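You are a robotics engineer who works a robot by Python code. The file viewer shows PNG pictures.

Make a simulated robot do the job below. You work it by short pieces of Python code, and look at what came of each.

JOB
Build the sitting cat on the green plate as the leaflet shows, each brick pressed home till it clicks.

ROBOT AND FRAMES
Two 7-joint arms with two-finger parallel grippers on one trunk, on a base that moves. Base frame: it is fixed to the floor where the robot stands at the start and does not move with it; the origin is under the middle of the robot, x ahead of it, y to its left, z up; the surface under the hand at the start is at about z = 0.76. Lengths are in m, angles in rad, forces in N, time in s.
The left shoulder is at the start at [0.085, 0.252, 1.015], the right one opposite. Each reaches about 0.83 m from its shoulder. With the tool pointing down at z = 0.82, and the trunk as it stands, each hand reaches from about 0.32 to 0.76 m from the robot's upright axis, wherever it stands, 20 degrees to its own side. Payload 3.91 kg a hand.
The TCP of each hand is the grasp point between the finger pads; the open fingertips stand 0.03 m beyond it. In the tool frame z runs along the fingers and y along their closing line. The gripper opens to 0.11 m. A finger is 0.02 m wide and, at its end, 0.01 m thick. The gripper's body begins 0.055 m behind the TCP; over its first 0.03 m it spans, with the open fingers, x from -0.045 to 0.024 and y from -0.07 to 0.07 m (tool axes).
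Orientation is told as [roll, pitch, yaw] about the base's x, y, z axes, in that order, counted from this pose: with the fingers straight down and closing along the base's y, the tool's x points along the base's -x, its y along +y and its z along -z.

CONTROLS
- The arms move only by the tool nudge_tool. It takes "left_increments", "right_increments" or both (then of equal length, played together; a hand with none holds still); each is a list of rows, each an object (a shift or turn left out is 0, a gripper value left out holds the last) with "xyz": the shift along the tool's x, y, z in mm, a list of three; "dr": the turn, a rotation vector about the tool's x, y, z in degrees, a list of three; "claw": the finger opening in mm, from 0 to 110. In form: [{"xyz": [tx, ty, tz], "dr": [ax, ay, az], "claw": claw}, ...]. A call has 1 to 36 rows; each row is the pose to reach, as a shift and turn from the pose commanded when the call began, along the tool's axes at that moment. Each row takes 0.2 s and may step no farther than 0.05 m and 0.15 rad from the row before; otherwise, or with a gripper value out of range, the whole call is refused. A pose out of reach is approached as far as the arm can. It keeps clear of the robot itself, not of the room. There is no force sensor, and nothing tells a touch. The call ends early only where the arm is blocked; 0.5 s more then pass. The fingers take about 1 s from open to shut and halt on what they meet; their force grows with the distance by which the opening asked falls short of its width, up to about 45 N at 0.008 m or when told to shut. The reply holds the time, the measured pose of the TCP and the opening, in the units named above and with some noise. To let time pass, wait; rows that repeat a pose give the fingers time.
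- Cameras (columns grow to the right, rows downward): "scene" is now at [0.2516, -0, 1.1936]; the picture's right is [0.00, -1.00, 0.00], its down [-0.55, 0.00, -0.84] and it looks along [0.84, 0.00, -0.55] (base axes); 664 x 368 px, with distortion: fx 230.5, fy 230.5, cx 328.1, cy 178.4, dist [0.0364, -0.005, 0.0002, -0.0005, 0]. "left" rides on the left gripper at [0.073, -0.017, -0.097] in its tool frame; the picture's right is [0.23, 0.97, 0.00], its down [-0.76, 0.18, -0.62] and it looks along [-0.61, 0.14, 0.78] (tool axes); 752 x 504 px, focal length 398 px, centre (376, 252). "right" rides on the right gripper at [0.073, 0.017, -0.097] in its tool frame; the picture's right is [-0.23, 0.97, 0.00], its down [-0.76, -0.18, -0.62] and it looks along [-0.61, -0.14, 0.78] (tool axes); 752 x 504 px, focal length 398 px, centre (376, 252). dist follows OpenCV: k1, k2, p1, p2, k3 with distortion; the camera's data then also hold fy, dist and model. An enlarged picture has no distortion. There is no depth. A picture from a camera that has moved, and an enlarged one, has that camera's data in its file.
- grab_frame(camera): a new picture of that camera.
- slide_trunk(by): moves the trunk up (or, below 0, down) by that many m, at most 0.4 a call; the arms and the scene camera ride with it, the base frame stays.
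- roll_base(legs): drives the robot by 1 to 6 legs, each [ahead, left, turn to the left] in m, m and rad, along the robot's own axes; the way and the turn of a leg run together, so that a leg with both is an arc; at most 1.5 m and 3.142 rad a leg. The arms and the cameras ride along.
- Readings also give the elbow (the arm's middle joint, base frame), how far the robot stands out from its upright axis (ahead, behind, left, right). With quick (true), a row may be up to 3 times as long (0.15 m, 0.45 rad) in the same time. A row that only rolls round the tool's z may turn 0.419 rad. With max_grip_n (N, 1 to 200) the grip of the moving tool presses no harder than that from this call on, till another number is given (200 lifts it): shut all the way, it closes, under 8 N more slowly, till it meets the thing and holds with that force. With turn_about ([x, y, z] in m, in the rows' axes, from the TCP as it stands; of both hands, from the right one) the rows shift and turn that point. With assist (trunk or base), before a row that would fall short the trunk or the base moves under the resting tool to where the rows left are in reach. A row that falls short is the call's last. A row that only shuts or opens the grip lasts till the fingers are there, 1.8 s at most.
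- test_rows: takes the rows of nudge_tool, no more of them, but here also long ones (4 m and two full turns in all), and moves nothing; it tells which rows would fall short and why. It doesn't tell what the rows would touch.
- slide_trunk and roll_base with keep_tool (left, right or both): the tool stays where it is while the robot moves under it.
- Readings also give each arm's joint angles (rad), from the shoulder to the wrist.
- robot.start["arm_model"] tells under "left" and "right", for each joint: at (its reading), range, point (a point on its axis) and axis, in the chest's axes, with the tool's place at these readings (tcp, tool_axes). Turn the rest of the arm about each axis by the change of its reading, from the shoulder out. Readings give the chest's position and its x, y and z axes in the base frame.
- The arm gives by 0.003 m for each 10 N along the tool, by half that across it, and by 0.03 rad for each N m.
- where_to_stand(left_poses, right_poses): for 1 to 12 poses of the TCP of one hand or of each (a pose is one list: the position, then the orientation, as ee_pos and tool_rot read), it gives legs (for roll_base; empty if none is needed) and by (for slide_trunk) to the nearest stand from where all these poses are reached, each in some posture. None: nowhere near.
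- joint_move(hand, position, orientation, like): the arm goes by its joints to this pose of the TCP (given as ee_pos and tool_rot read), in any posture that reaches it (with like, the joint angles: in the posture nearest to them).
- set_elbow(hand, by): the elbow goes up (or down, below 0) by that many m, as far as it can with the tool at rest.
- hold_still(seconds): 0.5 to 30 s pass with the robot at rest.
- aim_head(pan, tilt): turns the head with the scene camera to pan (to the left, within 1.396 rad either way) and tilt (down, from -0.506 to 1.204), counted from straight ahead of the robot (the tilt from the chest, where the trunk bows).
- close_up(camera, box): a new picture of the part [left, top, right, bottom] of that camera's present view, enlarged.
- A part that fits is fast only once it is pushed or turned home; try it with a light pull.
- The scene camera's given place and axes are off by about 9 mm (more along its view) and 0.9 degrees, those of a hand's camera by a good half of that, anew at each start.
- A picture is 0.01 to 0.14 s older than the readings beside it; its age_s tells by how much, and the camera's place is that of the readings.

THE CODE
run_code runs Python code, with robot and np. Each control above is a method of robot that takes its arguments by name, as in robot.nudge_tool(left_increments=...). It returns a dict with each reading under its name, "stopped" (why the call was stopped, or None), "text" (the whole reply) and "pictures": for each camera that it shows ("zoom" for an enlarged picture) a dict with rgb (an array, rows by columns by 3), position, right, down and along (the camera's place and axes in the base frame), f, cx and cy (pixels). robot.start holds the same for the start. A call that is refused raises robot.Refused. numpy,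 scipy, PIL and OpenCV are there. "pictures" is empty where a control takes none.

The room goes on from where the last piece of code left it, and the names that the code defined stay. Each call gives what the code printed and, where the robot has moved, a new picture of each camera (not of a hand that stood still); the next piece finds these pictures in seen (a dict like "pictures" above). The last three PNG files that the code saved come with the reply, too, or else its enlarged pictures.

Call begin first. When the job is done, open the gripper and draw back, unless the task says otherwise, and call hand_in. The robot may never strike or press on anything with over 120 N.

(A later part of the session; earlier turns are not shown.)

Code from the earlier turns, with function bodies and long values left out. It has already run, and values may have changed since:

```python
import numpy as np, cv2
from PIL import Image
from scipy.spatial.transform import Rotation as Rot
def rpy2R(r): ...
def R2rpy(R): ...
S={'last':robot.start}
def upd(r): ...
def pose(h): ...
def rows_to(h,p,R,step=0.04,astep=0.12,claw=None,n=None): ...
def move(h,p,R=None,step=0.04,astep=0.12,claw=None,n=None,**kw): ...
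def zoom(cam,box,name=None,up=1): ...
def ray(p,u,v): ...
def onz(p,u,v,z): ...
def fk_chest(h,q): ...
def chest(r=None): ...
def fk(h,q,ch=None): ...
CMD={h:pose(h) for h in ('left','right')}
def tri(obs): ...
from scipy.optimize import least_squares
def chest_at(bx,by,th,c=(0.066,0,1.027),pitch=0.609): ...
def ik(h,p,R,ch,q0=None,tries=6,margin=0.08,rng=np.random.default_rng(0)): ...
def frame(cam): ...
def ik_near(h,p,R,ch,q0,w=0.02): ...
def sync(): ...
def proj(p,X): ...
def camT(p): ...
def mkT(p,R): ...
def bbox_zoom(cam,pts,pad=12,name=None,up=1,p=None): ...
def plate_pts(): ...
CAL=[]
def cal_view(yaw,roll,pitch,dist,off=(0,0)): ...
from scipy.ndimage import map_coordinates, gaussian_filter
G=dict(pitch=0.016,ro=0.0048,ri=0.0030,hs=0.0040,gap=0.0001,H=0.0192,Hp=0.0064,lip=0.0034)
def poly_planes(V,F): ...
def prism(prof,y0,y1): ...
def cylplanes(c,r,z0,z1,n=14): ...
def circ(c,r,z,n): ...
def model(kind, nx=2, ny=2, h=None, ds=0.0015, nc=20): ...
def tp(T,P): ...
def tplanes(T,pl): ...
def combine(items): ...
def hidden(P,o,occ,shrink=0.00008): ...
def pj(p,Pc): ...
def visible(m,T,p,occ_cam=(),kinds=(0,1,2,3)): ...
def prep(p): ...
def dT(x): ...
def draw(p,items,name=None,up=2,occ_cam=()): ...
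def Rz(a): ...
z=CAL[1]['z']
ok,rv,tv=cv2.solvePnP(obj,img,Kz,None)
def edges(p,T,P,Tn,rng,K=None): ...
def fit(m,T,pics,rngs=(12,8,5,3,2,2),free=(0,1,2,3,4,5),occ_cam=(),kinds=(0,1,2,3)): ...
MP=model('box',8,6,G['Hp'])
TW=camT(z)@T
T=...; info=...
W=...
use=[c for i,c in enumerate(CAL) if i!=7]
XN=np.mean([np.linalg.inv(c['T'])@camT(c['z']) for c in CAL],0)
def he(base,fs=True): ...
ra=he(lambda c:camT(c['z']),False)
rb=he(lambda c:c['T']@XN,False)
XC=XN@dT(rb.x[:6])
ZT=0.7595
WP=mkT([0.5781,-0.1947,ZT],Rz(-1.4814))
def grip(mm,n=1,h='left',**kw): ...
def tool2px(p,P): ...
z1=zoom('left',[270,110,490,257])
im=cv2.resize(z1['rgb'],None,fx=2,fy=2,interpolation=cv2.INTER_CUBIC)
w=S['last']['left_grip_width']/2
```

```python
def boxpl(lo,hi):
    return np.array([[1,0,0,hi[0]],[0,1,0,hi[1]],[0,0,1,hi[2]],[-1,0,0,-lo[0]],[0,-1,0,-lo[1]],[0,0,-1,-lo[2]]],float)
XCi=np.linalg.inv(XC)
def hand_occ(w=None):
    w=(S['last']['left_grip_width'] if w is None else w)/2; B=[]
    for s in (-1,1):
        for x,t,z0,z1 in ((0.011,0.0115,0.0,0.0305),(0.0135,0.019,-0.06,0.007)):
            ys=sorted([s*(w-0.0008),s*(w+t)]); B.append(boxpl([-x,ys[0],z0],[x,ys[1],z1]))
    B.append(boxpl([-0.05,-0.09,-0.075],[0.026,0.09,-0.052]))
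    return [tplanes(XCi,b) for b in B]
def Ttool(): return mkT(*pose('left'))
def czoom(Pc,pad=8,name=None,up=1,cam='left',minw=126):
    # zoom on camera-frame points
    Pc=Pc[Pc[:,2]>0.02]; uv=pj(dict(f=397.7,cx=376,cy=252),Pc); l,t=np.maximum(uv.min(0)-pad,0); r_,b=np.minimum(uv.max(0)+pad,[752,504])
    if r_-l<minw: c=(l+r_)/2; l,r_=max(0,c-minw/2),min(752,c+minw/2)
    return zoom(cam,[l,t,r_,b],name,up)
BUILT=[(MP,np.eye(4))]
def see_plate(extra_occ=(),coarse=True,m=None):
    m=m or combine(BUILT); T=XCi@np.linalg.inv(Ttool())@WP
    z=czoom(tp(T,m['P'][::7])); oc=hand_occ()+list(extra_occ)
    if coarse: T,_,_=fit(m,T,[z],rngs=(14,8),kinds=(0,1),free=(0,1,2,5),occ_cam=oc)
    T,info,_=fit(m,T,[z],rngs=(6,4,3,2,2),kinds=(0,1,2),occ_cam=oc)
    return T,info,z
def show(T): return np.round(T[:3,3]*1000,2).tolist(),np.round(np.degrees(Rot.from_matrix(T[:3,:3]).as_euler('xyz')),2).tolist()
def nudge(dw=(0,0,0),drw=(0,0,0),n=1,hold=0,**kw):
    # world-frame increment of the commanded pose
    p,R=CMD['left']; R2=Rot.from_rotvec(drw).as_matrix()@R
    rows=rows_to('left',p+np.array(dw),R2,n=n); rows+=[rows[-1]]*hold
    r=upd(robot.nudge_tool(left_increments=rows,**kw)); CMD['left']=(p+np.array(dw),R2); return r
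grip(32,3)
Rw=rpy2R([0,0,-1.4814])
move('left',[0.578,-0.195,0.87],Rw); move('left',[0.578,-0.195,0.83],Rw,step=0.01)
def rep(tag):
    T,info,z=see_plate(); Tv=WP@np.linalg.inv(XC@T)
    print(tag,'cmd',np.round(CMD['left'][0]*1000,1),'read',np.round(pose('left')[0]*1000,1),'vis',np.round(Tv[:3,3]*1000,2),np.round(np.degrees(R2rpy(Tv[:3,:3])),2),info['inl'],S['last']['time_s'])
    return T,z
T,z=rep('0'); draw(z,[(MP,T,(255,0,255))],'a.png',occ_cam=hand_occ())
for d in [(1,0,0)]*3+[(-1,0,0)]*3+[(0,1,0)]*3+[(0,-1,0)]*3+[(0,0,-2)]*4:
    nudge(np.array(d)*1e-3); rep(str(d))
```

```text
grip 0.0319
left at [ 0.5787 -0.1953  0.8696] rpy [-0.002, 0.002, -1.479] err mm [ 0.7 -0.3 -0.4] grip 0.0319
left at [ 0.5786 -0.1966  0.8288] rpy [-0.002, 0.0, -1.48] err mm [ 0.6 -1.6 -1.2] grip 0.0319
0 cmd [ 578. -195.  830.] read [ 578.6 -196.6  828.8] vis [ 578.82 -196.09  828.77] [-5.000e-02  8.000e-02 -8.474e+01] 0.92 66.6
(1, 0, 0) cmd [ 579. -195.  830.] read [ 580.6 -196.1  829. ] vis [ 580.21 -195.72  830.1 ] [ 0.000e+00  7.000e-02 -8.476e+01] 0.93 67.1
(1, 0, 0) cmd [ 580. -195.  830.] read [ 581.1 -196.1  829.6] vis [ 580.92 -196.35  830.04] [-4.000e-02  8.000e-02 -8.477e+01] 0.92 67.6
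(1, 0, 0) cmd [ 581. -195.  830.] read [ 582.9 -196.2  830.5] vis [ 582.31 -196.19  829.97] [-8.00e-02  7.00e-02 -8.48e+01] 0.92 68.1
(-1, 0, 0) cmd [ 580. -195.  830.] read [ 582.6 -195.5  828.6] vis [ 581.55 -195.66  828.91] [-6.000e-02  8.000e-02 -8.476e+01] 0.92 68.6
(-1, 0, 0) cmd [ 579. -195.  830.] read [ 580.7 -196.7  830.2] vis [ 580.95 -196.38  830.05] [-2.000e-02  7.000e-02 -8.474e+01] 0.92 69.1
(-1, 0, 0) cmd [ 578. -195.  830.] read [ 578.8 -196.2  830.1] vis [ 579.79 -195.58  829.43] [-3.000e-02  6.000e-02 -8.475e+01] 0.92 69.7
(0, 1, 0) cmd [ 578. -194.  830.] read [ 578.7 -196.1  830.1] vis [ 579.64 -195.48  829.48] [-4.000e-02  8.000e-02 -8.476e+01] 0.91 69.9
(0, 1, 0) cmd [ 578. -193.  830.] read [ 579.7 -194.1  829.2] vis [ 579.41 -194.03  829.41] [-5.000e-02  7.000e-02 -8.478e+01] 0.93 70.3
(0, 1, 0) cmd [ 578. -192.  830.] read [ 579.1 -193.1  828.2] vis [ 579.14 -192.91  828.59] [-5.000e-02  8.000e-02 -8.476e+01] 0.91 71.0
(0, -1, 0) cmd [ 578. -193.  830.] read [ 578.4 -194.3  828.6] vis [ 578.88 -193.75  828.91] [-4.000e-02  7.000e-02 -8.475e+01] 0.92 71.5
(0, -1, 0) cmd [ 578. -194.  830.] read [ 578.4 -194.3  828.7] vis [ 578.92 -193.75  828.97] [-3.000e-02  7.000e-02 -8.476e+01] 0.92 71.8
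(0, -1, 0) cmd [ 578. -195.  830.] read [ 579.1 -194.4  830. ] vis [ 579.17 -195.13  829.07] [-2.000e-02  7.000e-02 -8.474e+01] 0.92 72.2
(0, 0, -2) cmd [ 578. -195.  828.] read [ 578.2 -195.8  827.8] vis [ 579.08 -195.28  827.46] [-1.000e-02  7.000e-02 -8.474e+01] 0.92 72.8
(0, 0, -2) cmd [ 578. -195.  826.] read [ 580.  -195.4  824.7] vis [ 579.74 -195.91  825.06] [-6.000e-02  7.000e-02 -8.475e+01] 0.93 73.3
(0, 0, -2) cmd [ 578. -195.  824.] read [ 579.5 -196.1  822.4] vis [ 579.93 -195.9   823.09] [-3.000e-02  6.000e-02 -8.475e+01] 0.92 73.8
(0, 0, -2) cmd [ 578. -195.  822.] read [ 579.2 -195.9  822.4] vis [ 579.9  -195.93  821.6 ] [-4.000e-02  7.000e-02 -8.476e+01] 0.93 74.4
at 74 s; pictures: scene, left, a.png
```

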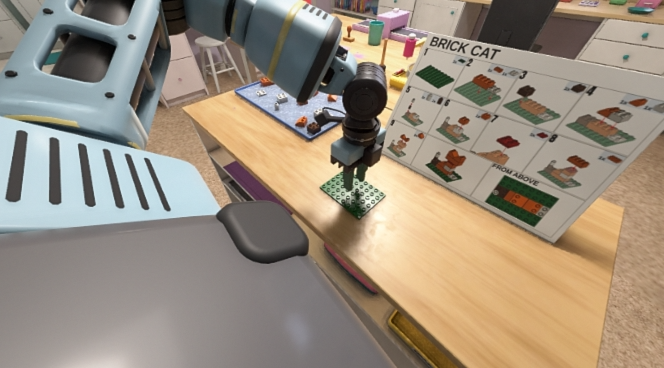

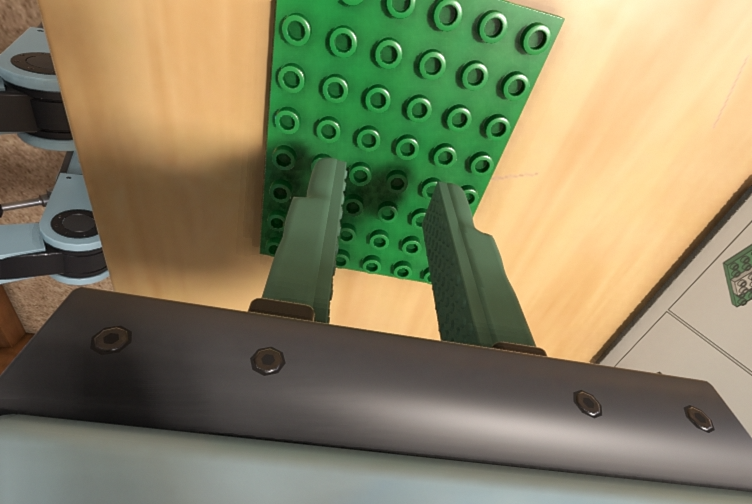

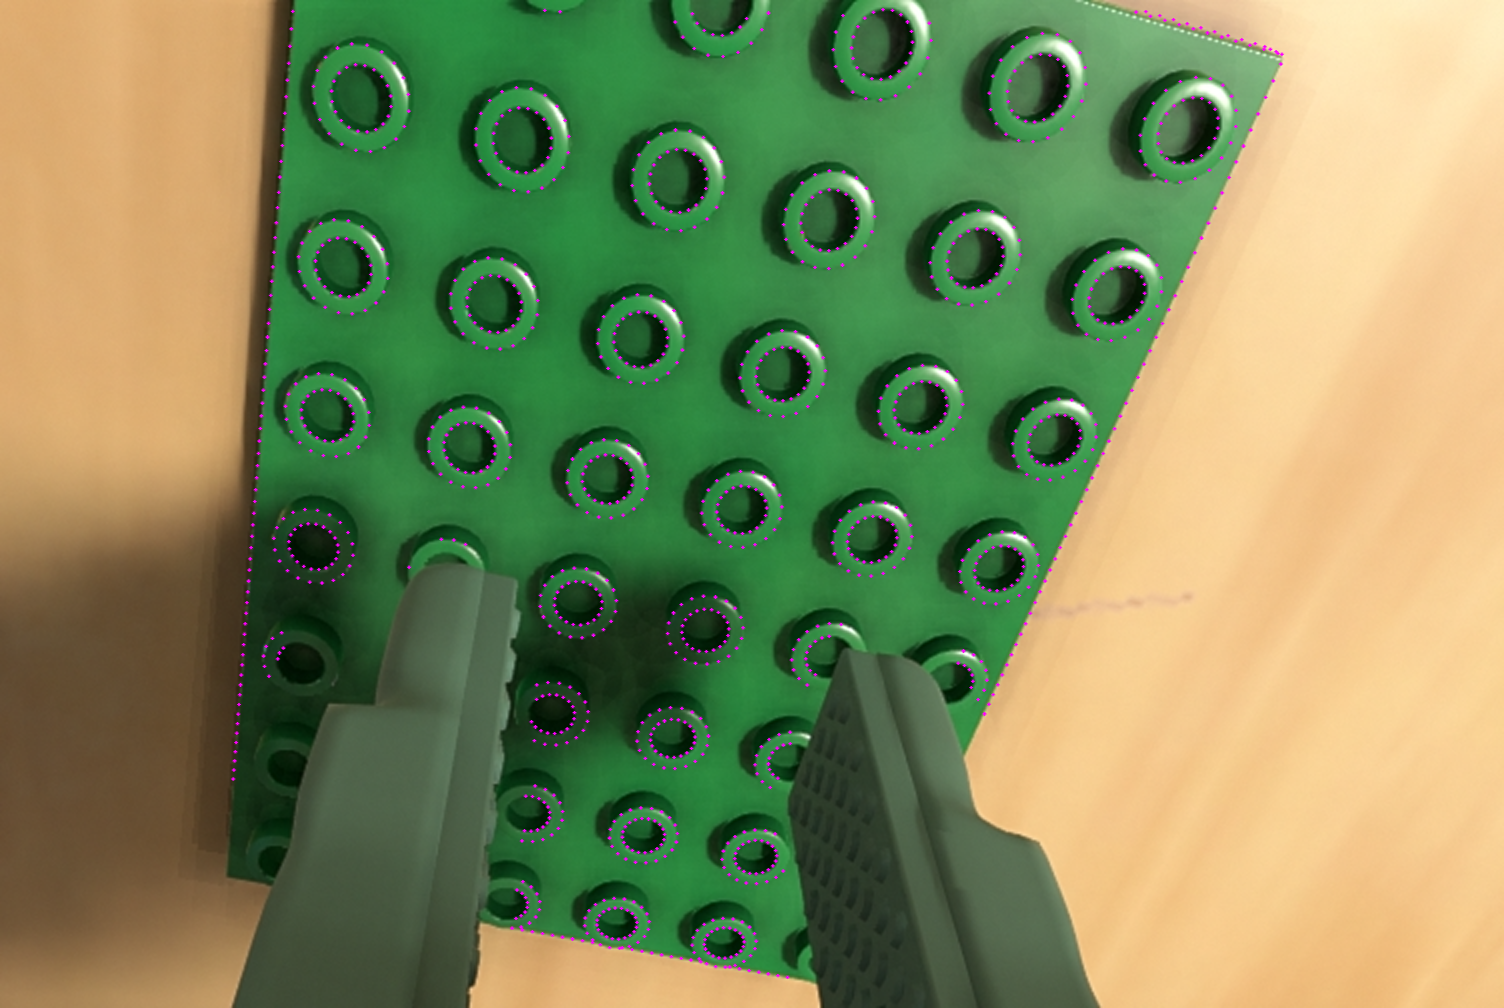

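```python
for i in range(5):
    upd(robot.hold_still(seconds=0.7)); rep('hold')
move('left',[0.56,-0.2,0.95],Rw,claw=60)
def base_pose():
    c,C=chest(); th=np.arctan2(-C[0,1],C[1,1]); return np.array(S['last']['robot x, y, heading'][:2]+[th])
def go_base(x,y,th=0.0):
    bx,by,bt=base_pose(); d=Rz(-bt)@np.array([x-bx,y-by,0])
    c0,C0=chest()
    r=upd(robot.roll_base(legs=[[float(d[0]),float(d[1]),float(th-bt)]]))
    b2=base_pose(); 
    sync(); print('base',r['robot x, y, heading'],'hand',r['left_ee_pos'],r['left_tool_rot'],'t',r['time_s']); return r
go_base(0.13,0.06,0.0)
r=upd(robot.aim_head(pan=0.3,tilt=0.7))
```

```text
hold cmd [ 578. -195.  822.] read [ 579.2 -195.9  822.4] vis [ 579.85 -195.99  821.58] [-4.000e-02  6.000e-02 -8.476e+01] 0.92 75.1
hold cmd [ 578. -195.  822.] read [ 579.2 -195.9  822.4] vis [ 579.85 -195.98  821.63] [-4.000e-02  7.000e-02 -8.476e+01] 0.93 75.8
hold cmd [ 578. -195.  822.] read [ 579.2 -195.9  822.4] vis [ 579.87 -195.97  821.62] [-5.000e-02  6.000e-02 -8.476e+01] 0.93 76.5
hold cmd [ 578. -195.  822.] read [ 579.2 -195.9  822.4] vis [ 579.85 -195.98  821.61] [-4.000e-02  6.000e-02 -8.476e+01] 0.92 77.2
hold cmd [ 578. -195.  822.] read [ 579.2 -195.9  822.4] vis [ 579.85 -195.98  821.61] [-4.000e-02  6.000e-02 -8.476e+01] 0.92 77.9
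left at [ 0.5609 -0.2015  0.9486] rpy [0.0, 0.0, -1.48] err mm [ 0.9 -1.5 -1.4] grip 0.06
base [0.1334, 0.0462, -0.009] hand [0.5893, 0.3568, 0.9503] [0.0, 0.001, -1.484] t 84.5
at 86 s; pictures: scene, right, left, 160_zoom.png, 162_zoom.png, 164_zoom.png
```

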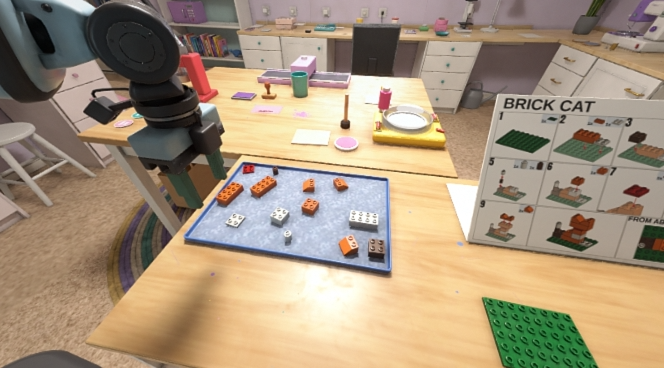

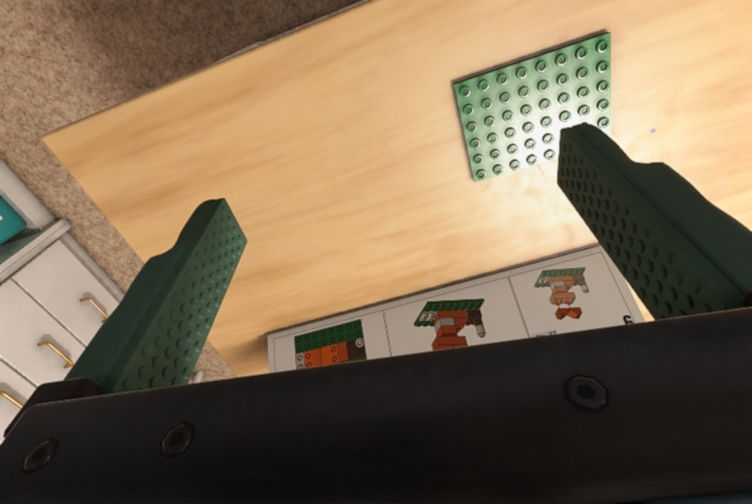

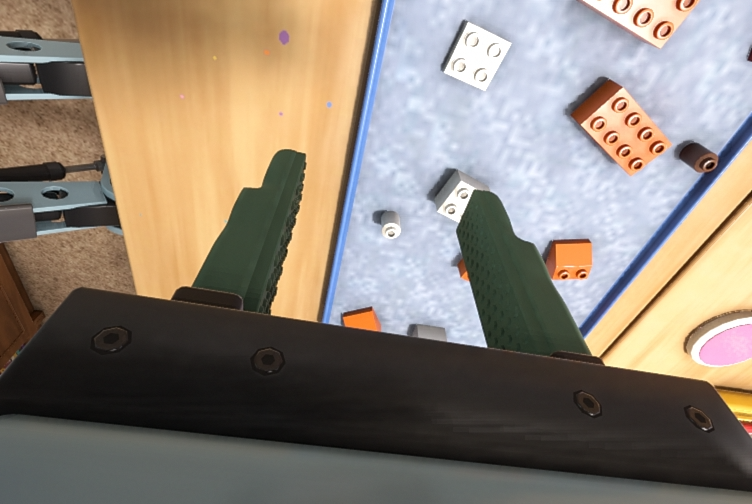

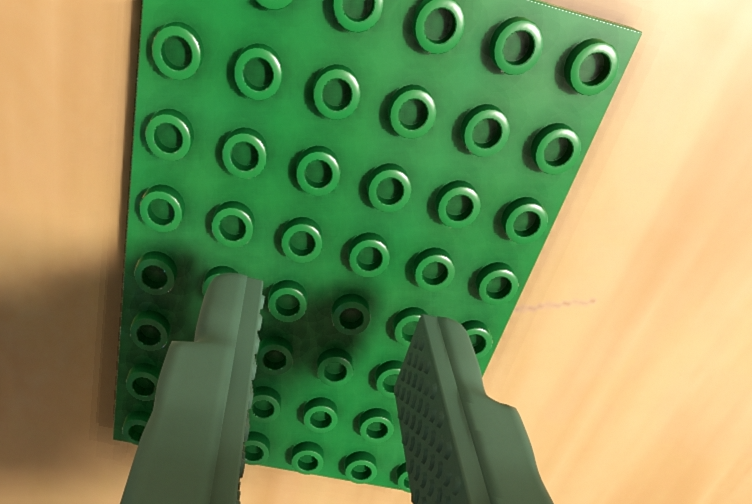

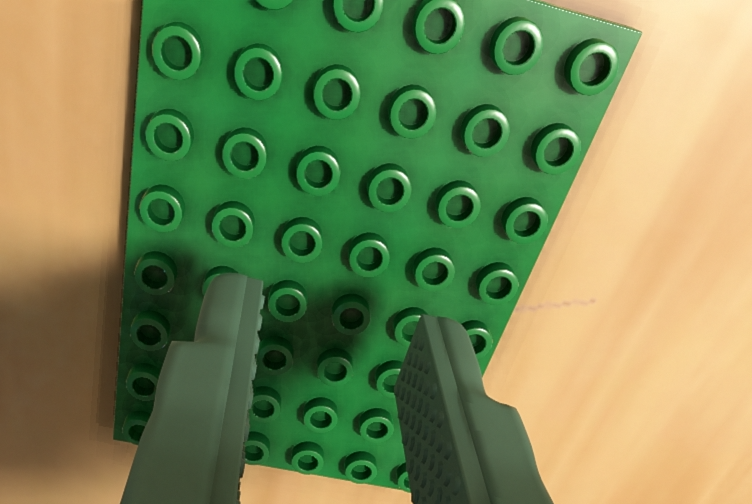

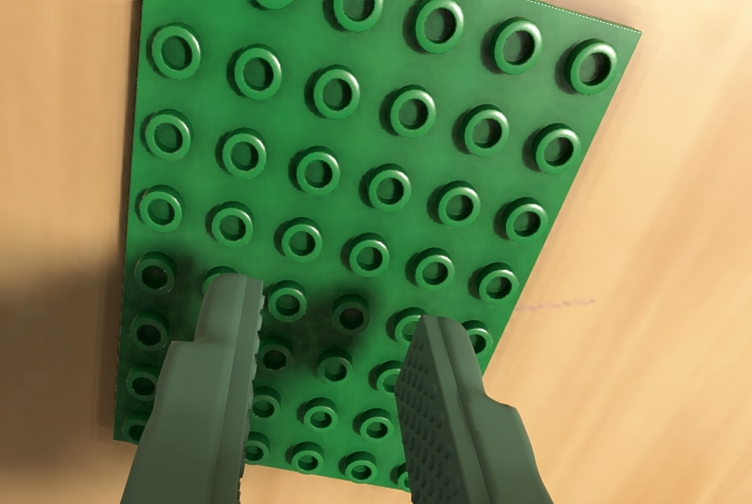

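```python
move('left',[0.66,0.25,1.05],rpy2R([0,0,-0.15]),claw=110)
upd(robot.hold_still(seconds=0.5))
def wcam(z): 
    T=Ttool()@XC; q=dict(z); q.update(position=T[:3,3],right=T[:3,0],down=T[:3,1],along=T[:3,2]); return q
TC0=Ttool()@XC
def wz(pts,**kw): return wcam(czoom(tp(np.linalg.inv(Ttool()@XC),np.array(pts,float)),**kw))
SV=[wz([[0.6,0.26,0.76],[0.87,0.26,0.76],[0.6,0.47,0.76],[0.87,0.49,0.76]],name='a.png',up=2),wz([[0.6,0.02,0.76],[0.87,0.04,0.76],[0.6,0.3,0.76],[0.87,0.3,0.76]],name='b.png',up=2)]
```

```text
left at [0.6597 0.2501 1.0488] rpy [0.003, -0.002, -0.147] err mm [-0.3  0.1 -1.2] grip 0.1096
at 89 s; pictures: scene, left, a.png, b.png
```

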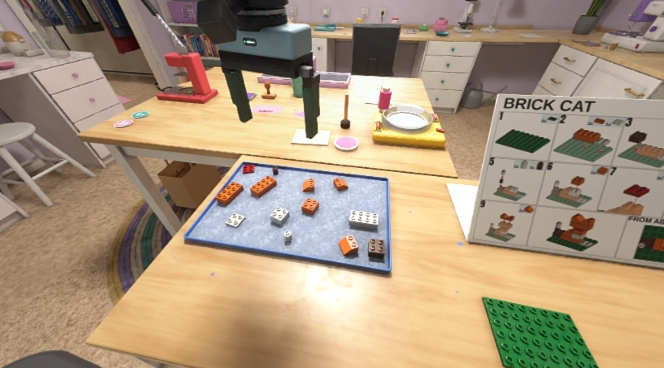

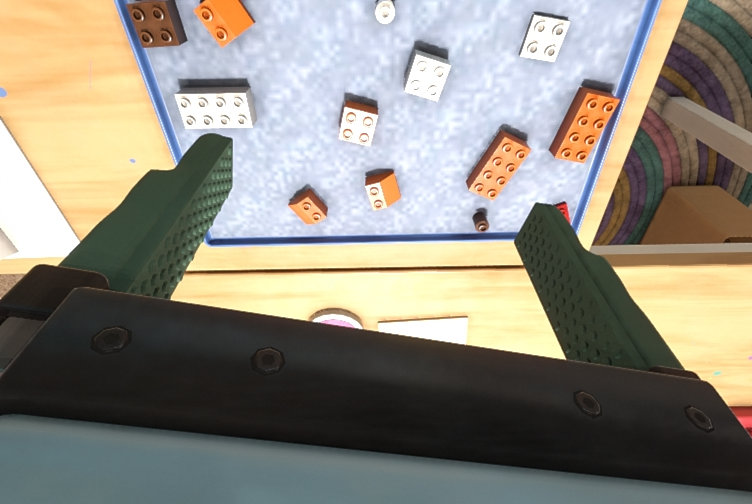

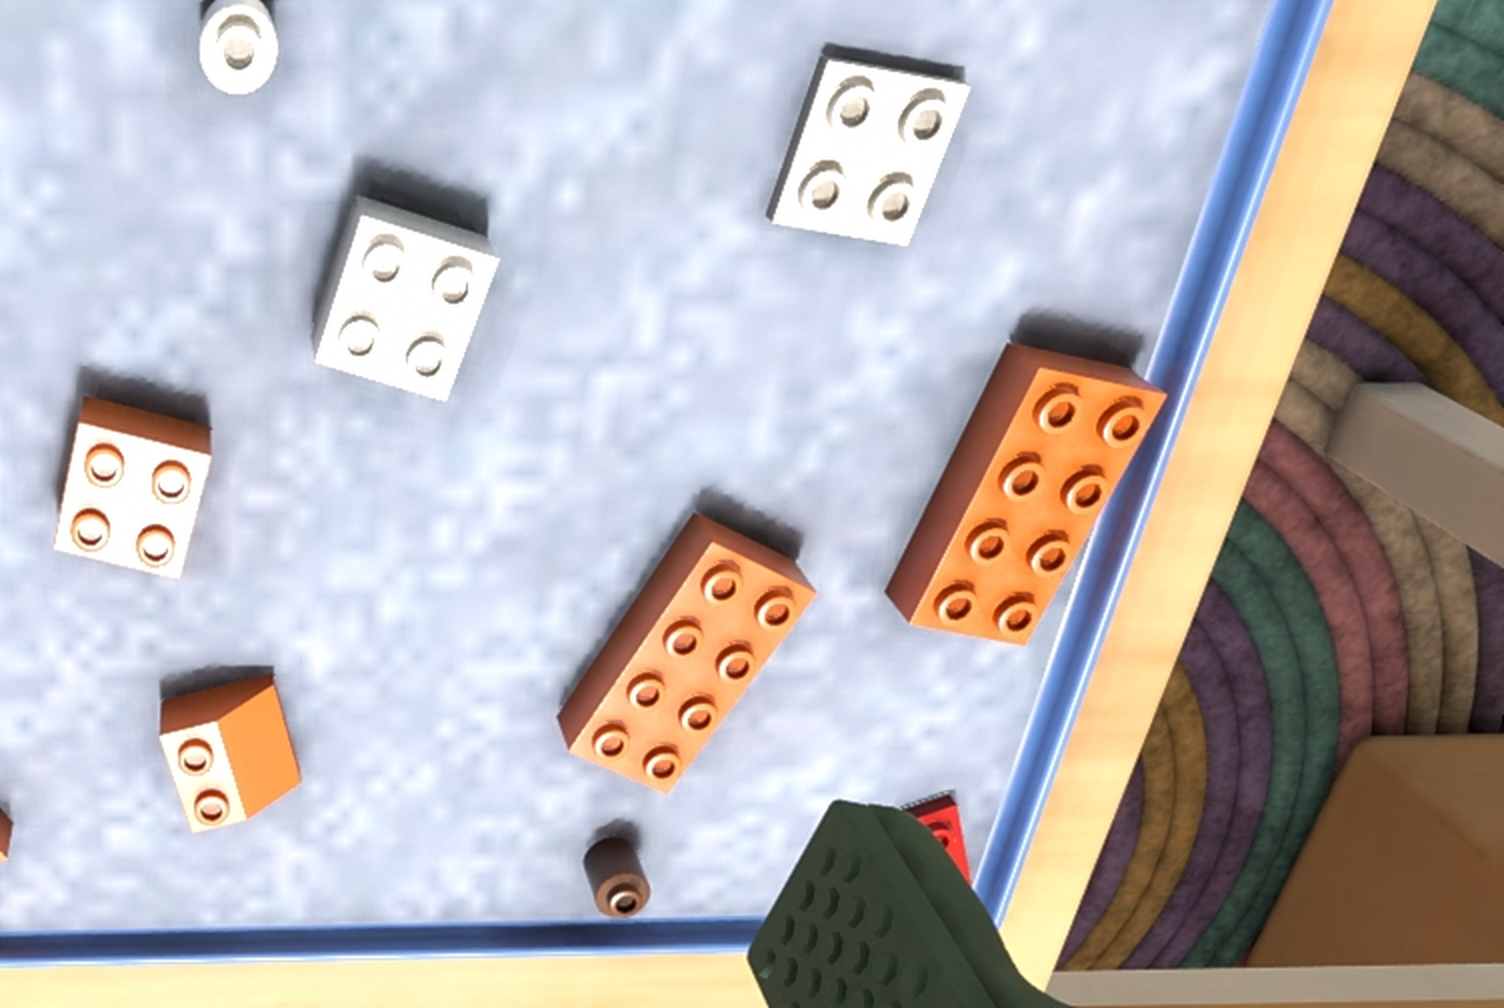

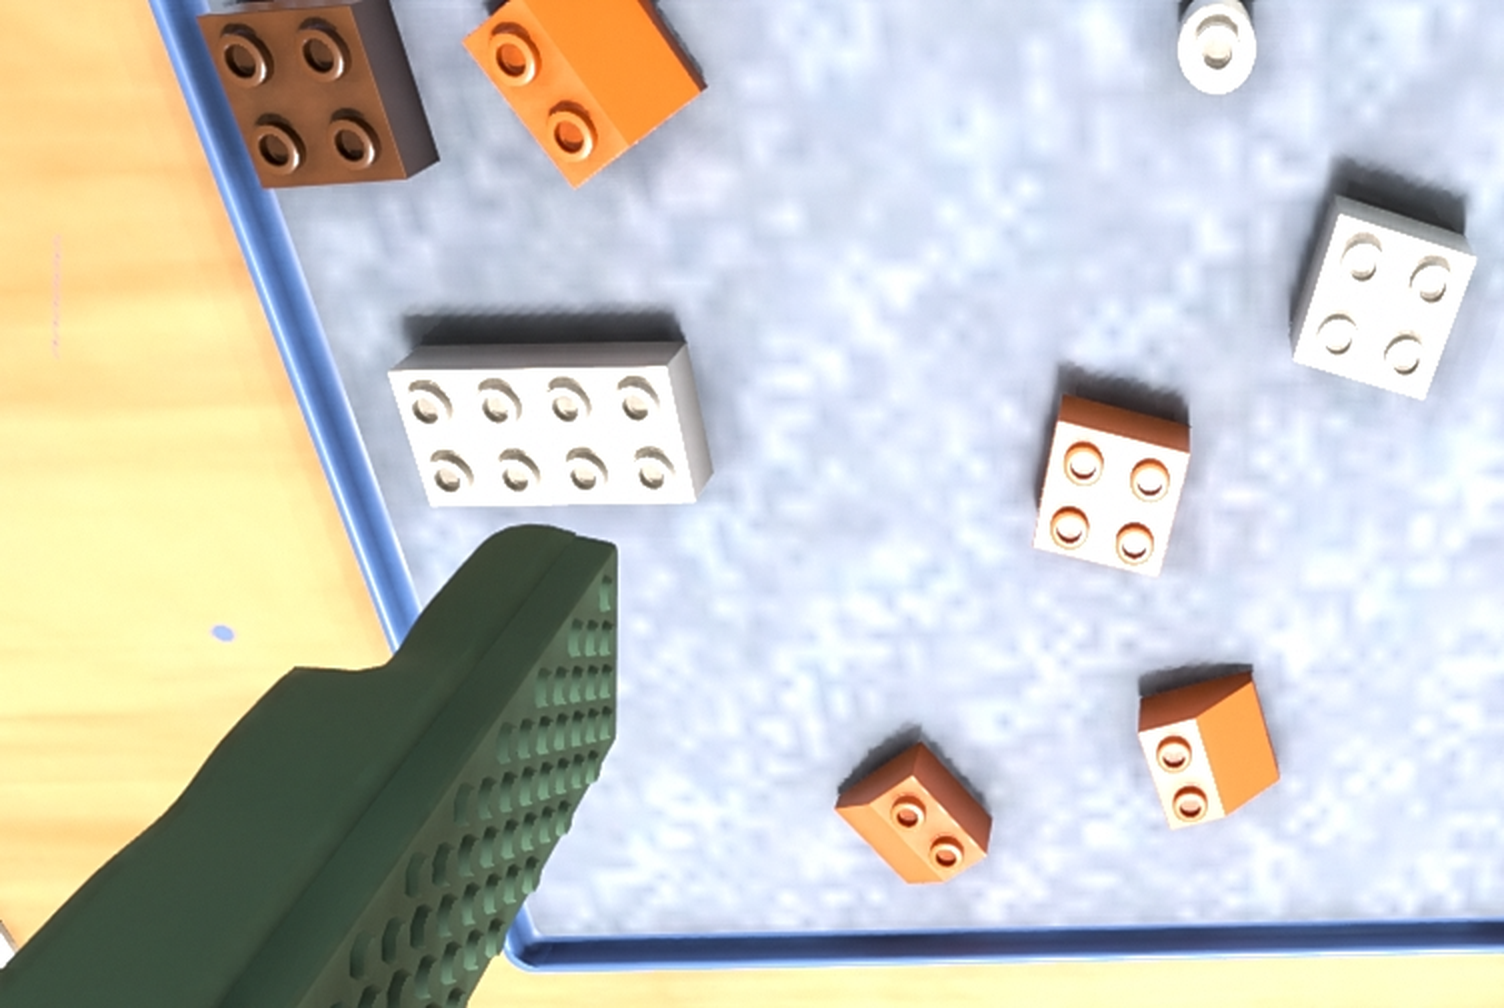

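```python
M24=model('box',4,2);M22=model('box',2,2);MPL=model('box',2,2,G['Hp']);MS=model('slope');MR=model('round',1,1)
ZF=0.763
def init_from(p,m,pairs):
    # pairs: (model xy of stud, pixel in 2x picture)
    z=ZF+m['h']+G['hs']; Wp=np.array([onz(p,u/2,v/2,z)[:2] for _,(u,v) in pairs]); Mp=np.array([a for a,_ in pairs])*0.008
    if len(pairs)==1: return mkT([*Wp[0],ZF],np.eye(3))
    dw=Wp[1]-Wp[0]; dm=Mp[1]-Mp[0]; a=np.arctan2(dw[1],dw[0])-np.arctan2(dm[1],dm[0]); R=Rz(a)
    return mkT([*(Wp.mean(0)-R[:2,:2]@Mp.mean(0)),ZF],R)
a,b=SV
PARTS=dict(
 o24b=(M24,a,[((-3,-1),(721,583)),((3,1),(661,766))]),
 o24a=(M24,a,[((-3,-1),(1057,410)),((3,1),(1015,616))]),
 wpl=(MPL,a,[((-1,-1),(851,106)),((1,1),(891,201))]),
 w22=(M22,a,[((-1,-1),(383,261)),((1,1),(426,356))]),
 o22=(M22,a,[((-1,-1),(104,465)),((1,1),(155,546))]),
 s1=(MS,a,[((1,-1),(195,757)),((1,1),(211,806))]),
 brr=(MR,a,[((0,0),(624,901))]),
 wr=(MR,a,[((0,0),(238,45))]),
 br22=(M22,b,[((-1,-1),(245,59)),((1,1),(354,143))]),
 s3=(MS,b,[((1,-1),(513,55)),((1,1),(571,133))]),
 s2=(MS,b,[((1,-1),(947,853)),((1,1),(908,812))]),
 w24=(M24,b,[((-3,-1),(636,398)),((3,1),(451,473))]))
PW={};PM={}
for k,(m,p,pairs) in PARTS.items():
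    Tw=init_from(p,m,pairs); T=np.linalg.inv(TC0)@Tw
    T,info,_=fit(m,T,[p],rngs=(4,3,2,2),free=(0,1) if m is MR else (0,1,2,5),kinds=(0,1,2,3))
    PW[k]=TC0@T; PM[k]=m; print(k,show(PW[k]),info)
for p,n in ((a,'a.png'),(b,'b.png')):
    draw(p,[(PM[k],np.linalg.inv(TC0)@PW[k],(0,160,0)) for k in PW],n)
```

```text
o24b ([763.55, 379.36, 760.36], [-0.0, 0.0, -20.0]) {'n': 489, 'of': 545, 'med': 0.24, 'inl': 0.88}
o24a ([715.07, 449.87, 760.81], [-0.0, 0.0, -6.35]) {'n': 520, 'of': 545, 'med': 0.23, 'inl': 0.93}
wpl ([644.6, 388.82, 761.95], [0.0, 0.0, -4.1]) {'n': 255, 'of': 298, 'med': 0.4, 'inl': 0.8}
w22 ([680.97, 292.12, 761.98], [-0.0, 0.0, -11.3]) {'n': 235, 'of': 322, 'med': 0.21, 'inl': 0.68}
o22 ([730.4, 233.77, 759.28], [-0.0, 0.0, -9.33]) {'n': 261, 'of': 323, 'med': 0.22, 'inl': 0.73}
s1 ([801.57, 264.97, 760.79], [-0.0, 0.0, -69.85]) {'n': 230, 'of': 249, 'med': 0.31, 'inl': 0.84}
brr ([831.85, 378.83, 763.0], [-0.0, 0.0, 0.0]) {'n': 130, 'of': 142, 'med': 0.59, 'inl': 0.82}
wr ([634.0, 250.58, 763.0], [-0.0, 0.0, 0.0]) {'n': 102, 'of': 118, 'med': 0.26, 'inl': 0.83}
br22 ([659.01, 62.41, 757.73], [0.0, 0.0, 8.14]) {'n': 261, 'of': 274, 'med': 0.26, 'inl': 0.94}
s3 ([649.31, 119.31, 757.86], [-0.0, 0.0, -54.53]) {'n': 194, 'of': 209, 'med': 0.16, 'inl': 0.89}
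s2 ([834.68, 181.86, 757.34], [0.0, 0.0, 130.02]) {'n': 221, 'of': 259, 'med': 0.22, 'inl': 0.8}
w24 ([725.32, 101.37, 760.83], [0.0, 0.0, -84.4]) {'n': 443, 'of': 545, 'med': 0.34, 'inl': 0.79}
at 89 s; pictures: a.png, b.png
```

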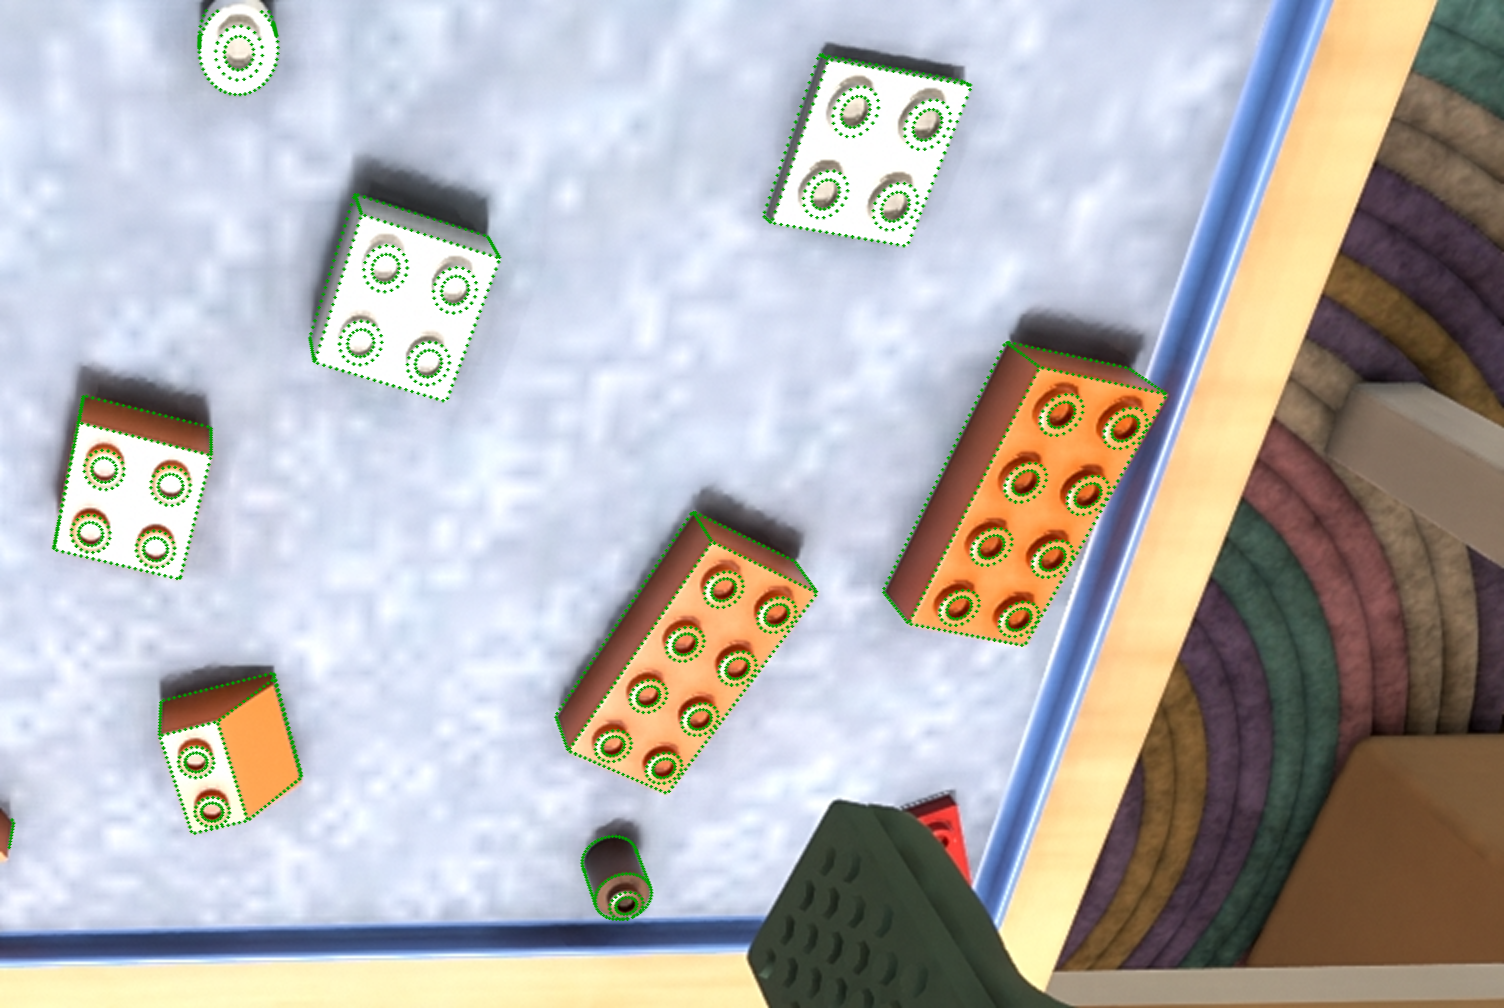

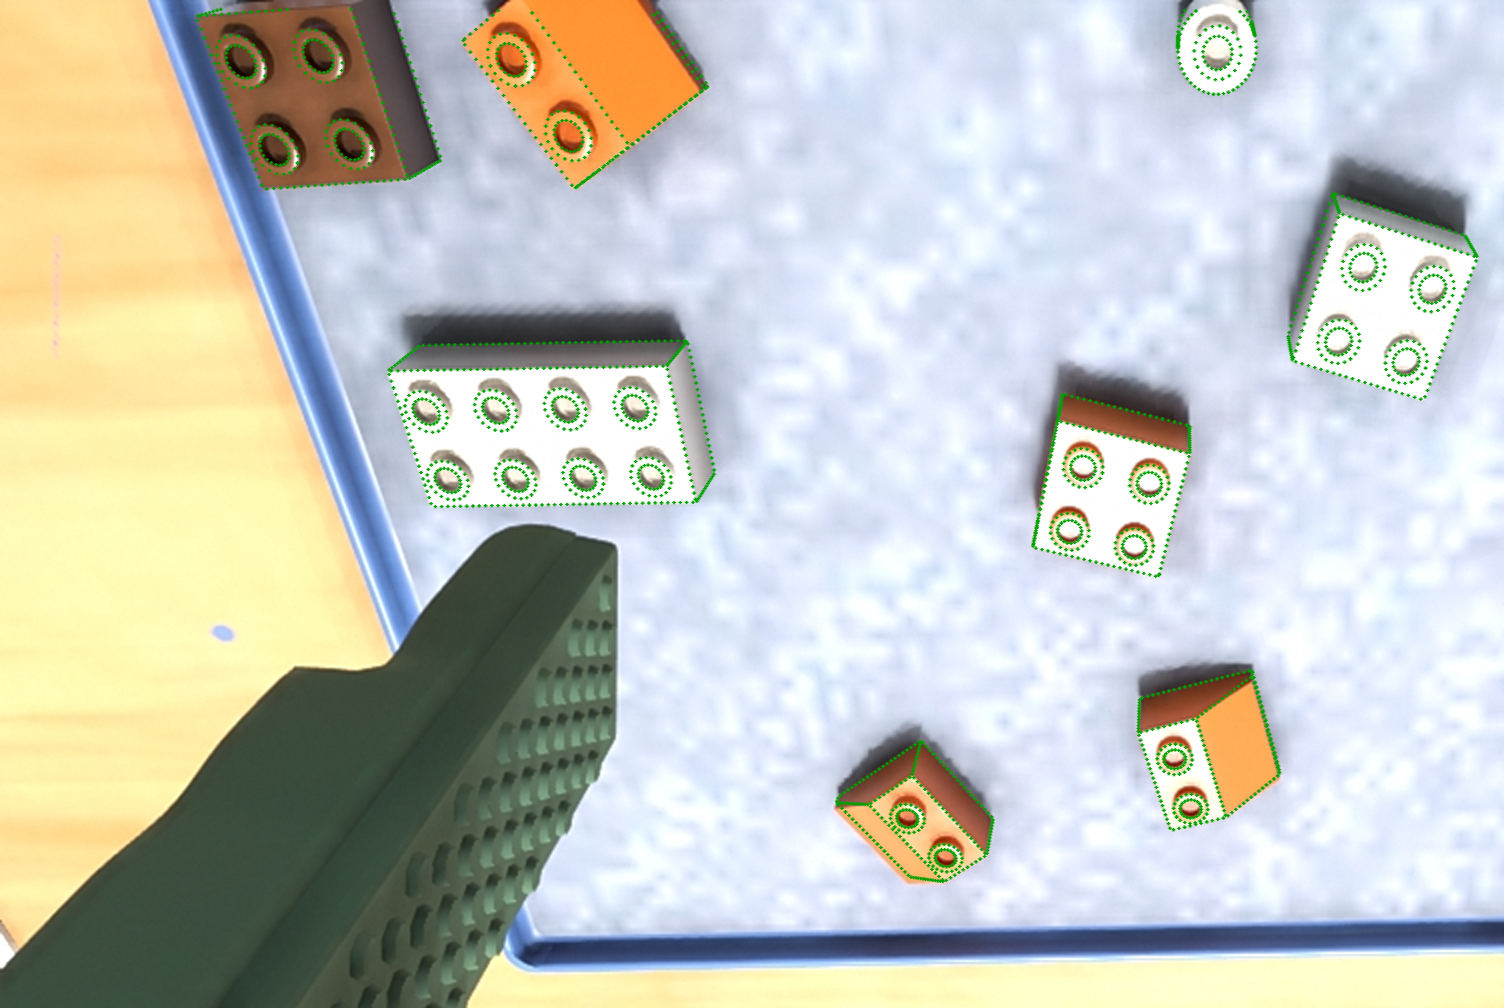

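```python
def yaw_of(T): return np.arctan2(T[1,0],T[0,0])
def level(T,z=None):
    return mkT([T[0,3],T[1,3],T[2,3] if z is None else z],Rz(yaw_of(T)))
def see_part(k,name=None,rngs=(20,12,8,5,3,2,2),free=(0,1,2,5),kinds=(0,1,2,3),up=1.5):
    m=PM[k]; TC=Ttool()@XC; T=np.linalg.inv(TC)@PW[k]; oc=hand_occ()
    z=czoom(tp(T,m['P']),pad=16)
    if m is MR: free=tuple(f for f in free if f!=5)
    T,_,_=fit(m,T,[z],rngs=rngs[:2],free=[f for f in free if f!=2],kinds=(0,3),occ_cam=oc)
    T,info,D=fit(m,T,[z],rngs=rngs[2:],free=free,kinds=kinds,occ_cam=oc)
    PW[k]=level(TC@T); print(k,show(PW[k]),info)
    if name: draw(z,[(m,T,(0,200,0))],name,up=up,occ_cam=oc)
    return T,z
k='o24b'; yw=yaw_of(PW[k]); c=PW[k][:3,3]
move('left',[c[0]-0.01,c[1],0.90],rpy2R([0,0,yw]),claw=60)
T1,z1=see_part(k); TC1=Ttool()@XC
move('left',[c[0],c[1],0.84],rpy2R([0,0,yw]))
T2,z2=see_part(k,'a.png',up=2); TC2=Ttool()@XC
print(S['last']['text'])
```

```text
left at [0.754  0.3812 0.8999] rpy [-0.002, 0.003, -0.35] err mm [ 0.4  1.8 -0.1] grip 0.0599
o24b ([763.38, 377.73, 762.89], [0.0, 0.0, -19.9]) {'n': 431, 'of': 545, 'med': 0.72, 'inl': 0.52}
left at [0.7651 0.38   0.8375] rpy [-0.001, 0.003, -0.35] err mm [ 1.5  0.6 -2.5] grip 0.0599
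o24b ([763.48, 377.38, 762.75], [0.0, 0.0, -19.98]) {'n': 428, 'of': 545, 'med': 0.48, 'inl': 0.57}
time_s: 92.0
left_ee_pos: [0.7651, 0.38, 0.8375]
left_tool_rot: [-0.001, 0.003, -0.35]
left_grip_width: 0.0599
left_joint angles: [-0.607, 2.449, 0.977, 1.276, 1.948, -1.323, 0.113]
left_elbow: [0.4864, 0.4894, 1.0934]
right_ee_pos: [0.5106, -0.316, 1.0376]
right_tool_rot: [0.002, 0.079, -0.011]
right_grip_width: 0.11
right_joint angles: [2.822, 1.237, -1.623, 2.025, -1.047, 2.014, -2.238]
right_elbow: [0.3259, -0.5133, 1.0966]
left joints allow a turn about the tool's z of: [3.142, -2.967]
trunk travel left (down, up): [-0.273, 0.241]
robot x, y, heading: [0.1334, 0.046, -0.009]
stands out: [0.677, 0.319, 0.523, 0.625]
chest position: [0.2033, 0.0469, 1.0267]
chest axes: [[0.8199, -0.0075, -0.5724], [0.0091, 1.0, 0.0001], [0.5724, -0.0053, 0.82]]
head pan, tilt: [0.3, 0.702]
at 92 s; pictures: scene, left, a.png
```

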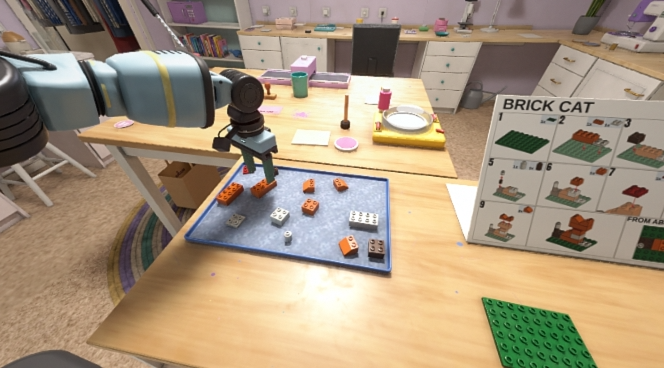

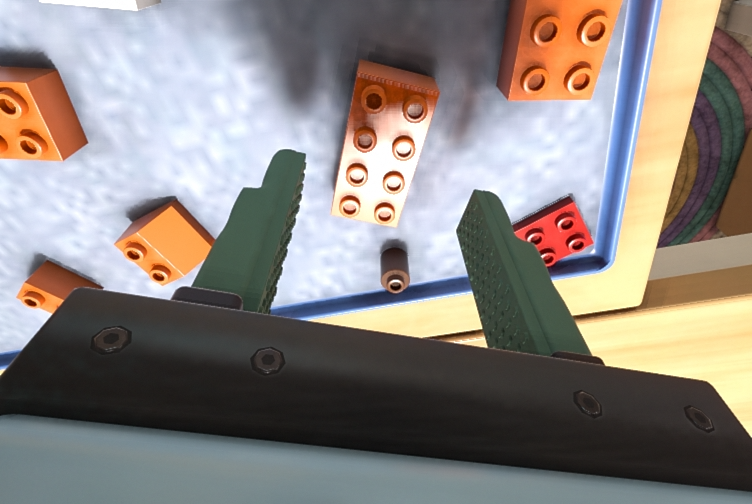

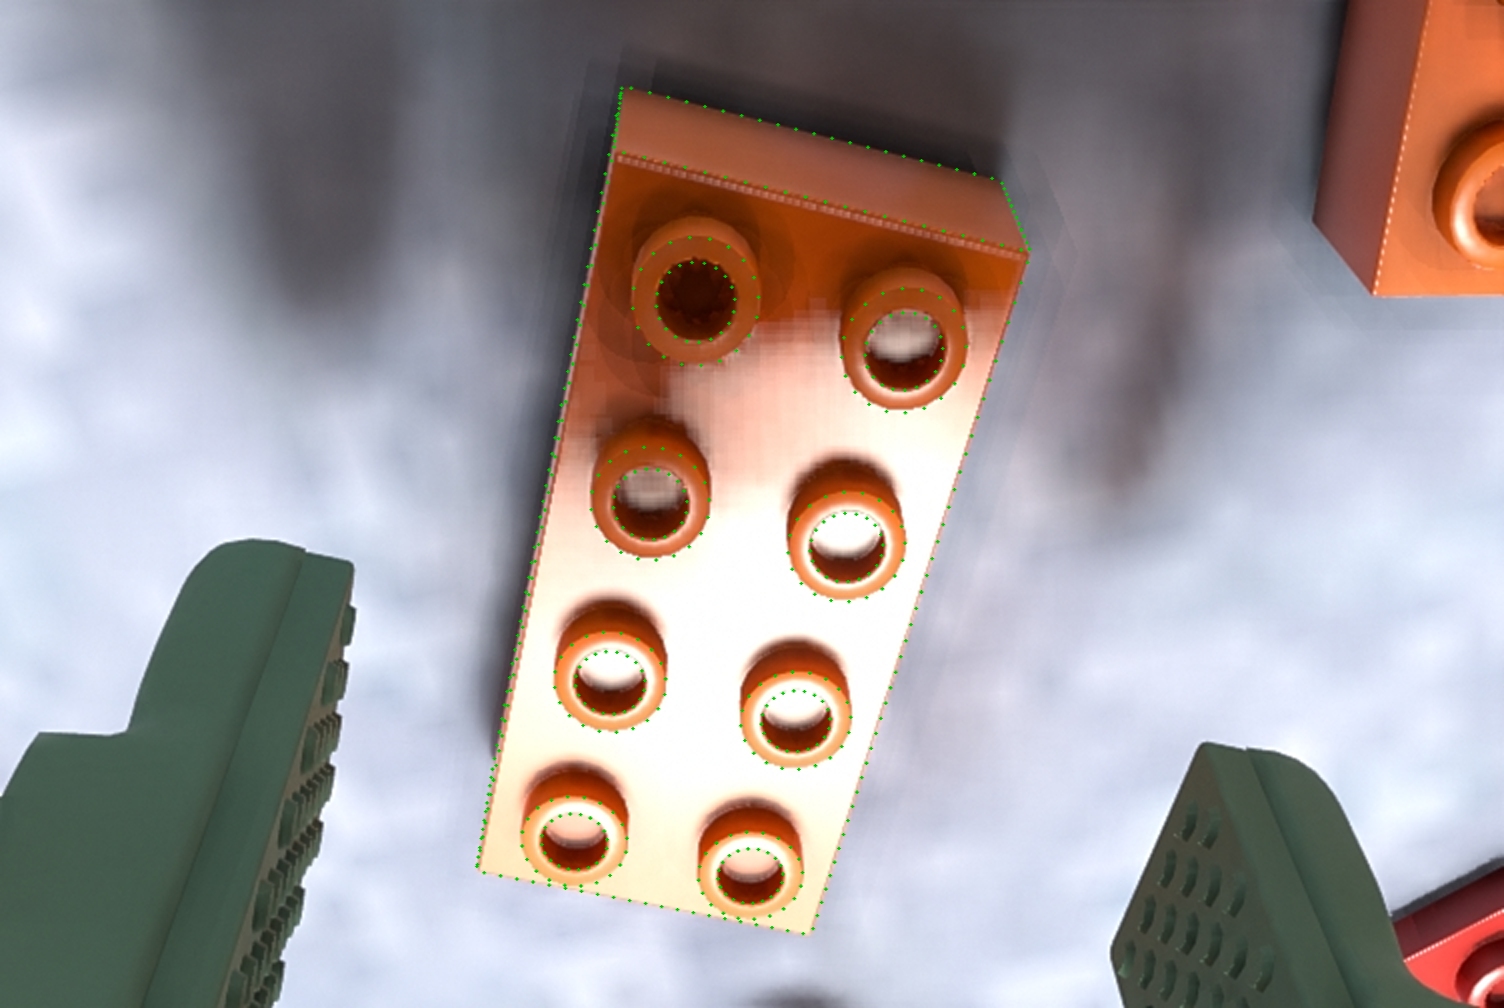

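```python
for hs in (0.0036,0.0040,0.0044,0.0048):
  for gap in (0.0001,0.0002):
    G.update(hs=hs,gap=gap); m=model('box',8,6,G['Hp']); out=[]
    for c in (CAL[0],CAL[2],CAL[5]):
        T=c['Tp']@mkT([0,0,0.0044-hs],np.eye(3))
        T,info,D=fit(m,T,[c['z']],rngs=(3,2),kinds=(1,2))
        P,Tn,K=visible(m,T,c['z'],(),(0,)); q,n,w,d=edges(c['z'],T,P,Tn,3,K); out.append(np.median(np.abs(d[w>.5])))
    print(hs,gap,np.round(out,2))
G.update(hs=0.0044,gap=0.0001)
f=wcam(seen['left']); PM['red']=MPL; PW['red']=init_from(f,MPL,[((-1,-1),(535*2,237*2)),((1,1),(577*2,243*2))]); print(show(PW['red']))
see_part('red','a.png',rngs=(8,6,5,3,2))
```

```text
0.0036 0.0001 [1.32 0.64 1.19]
0.0036 0.0002 [1.06 1.07 0.82]
0.004 0.0001 [0.75 0.42 0.87]
0.004 0.0002 [0.45 0.28 0.55]
0.0044 0.0001 [0.4  0.61 0.49]
0.0044 0.0002 [0.26 0.36 0.29]
0.0048 0.0001 [0.21 0.17 0.64]
0.0048 0.0002 [0.36 0.34 0.49]
([822.42, 461.67, 763.0], [0.0, 0.0, 28.39])
red ([821.55, 460.46, 766.45], [0.0, 0.0, 29.21]) {'n': 95, 'of': 141, 'med': 0.46, 'inl': 0.48}
at 92 s; pictures: a.png
```

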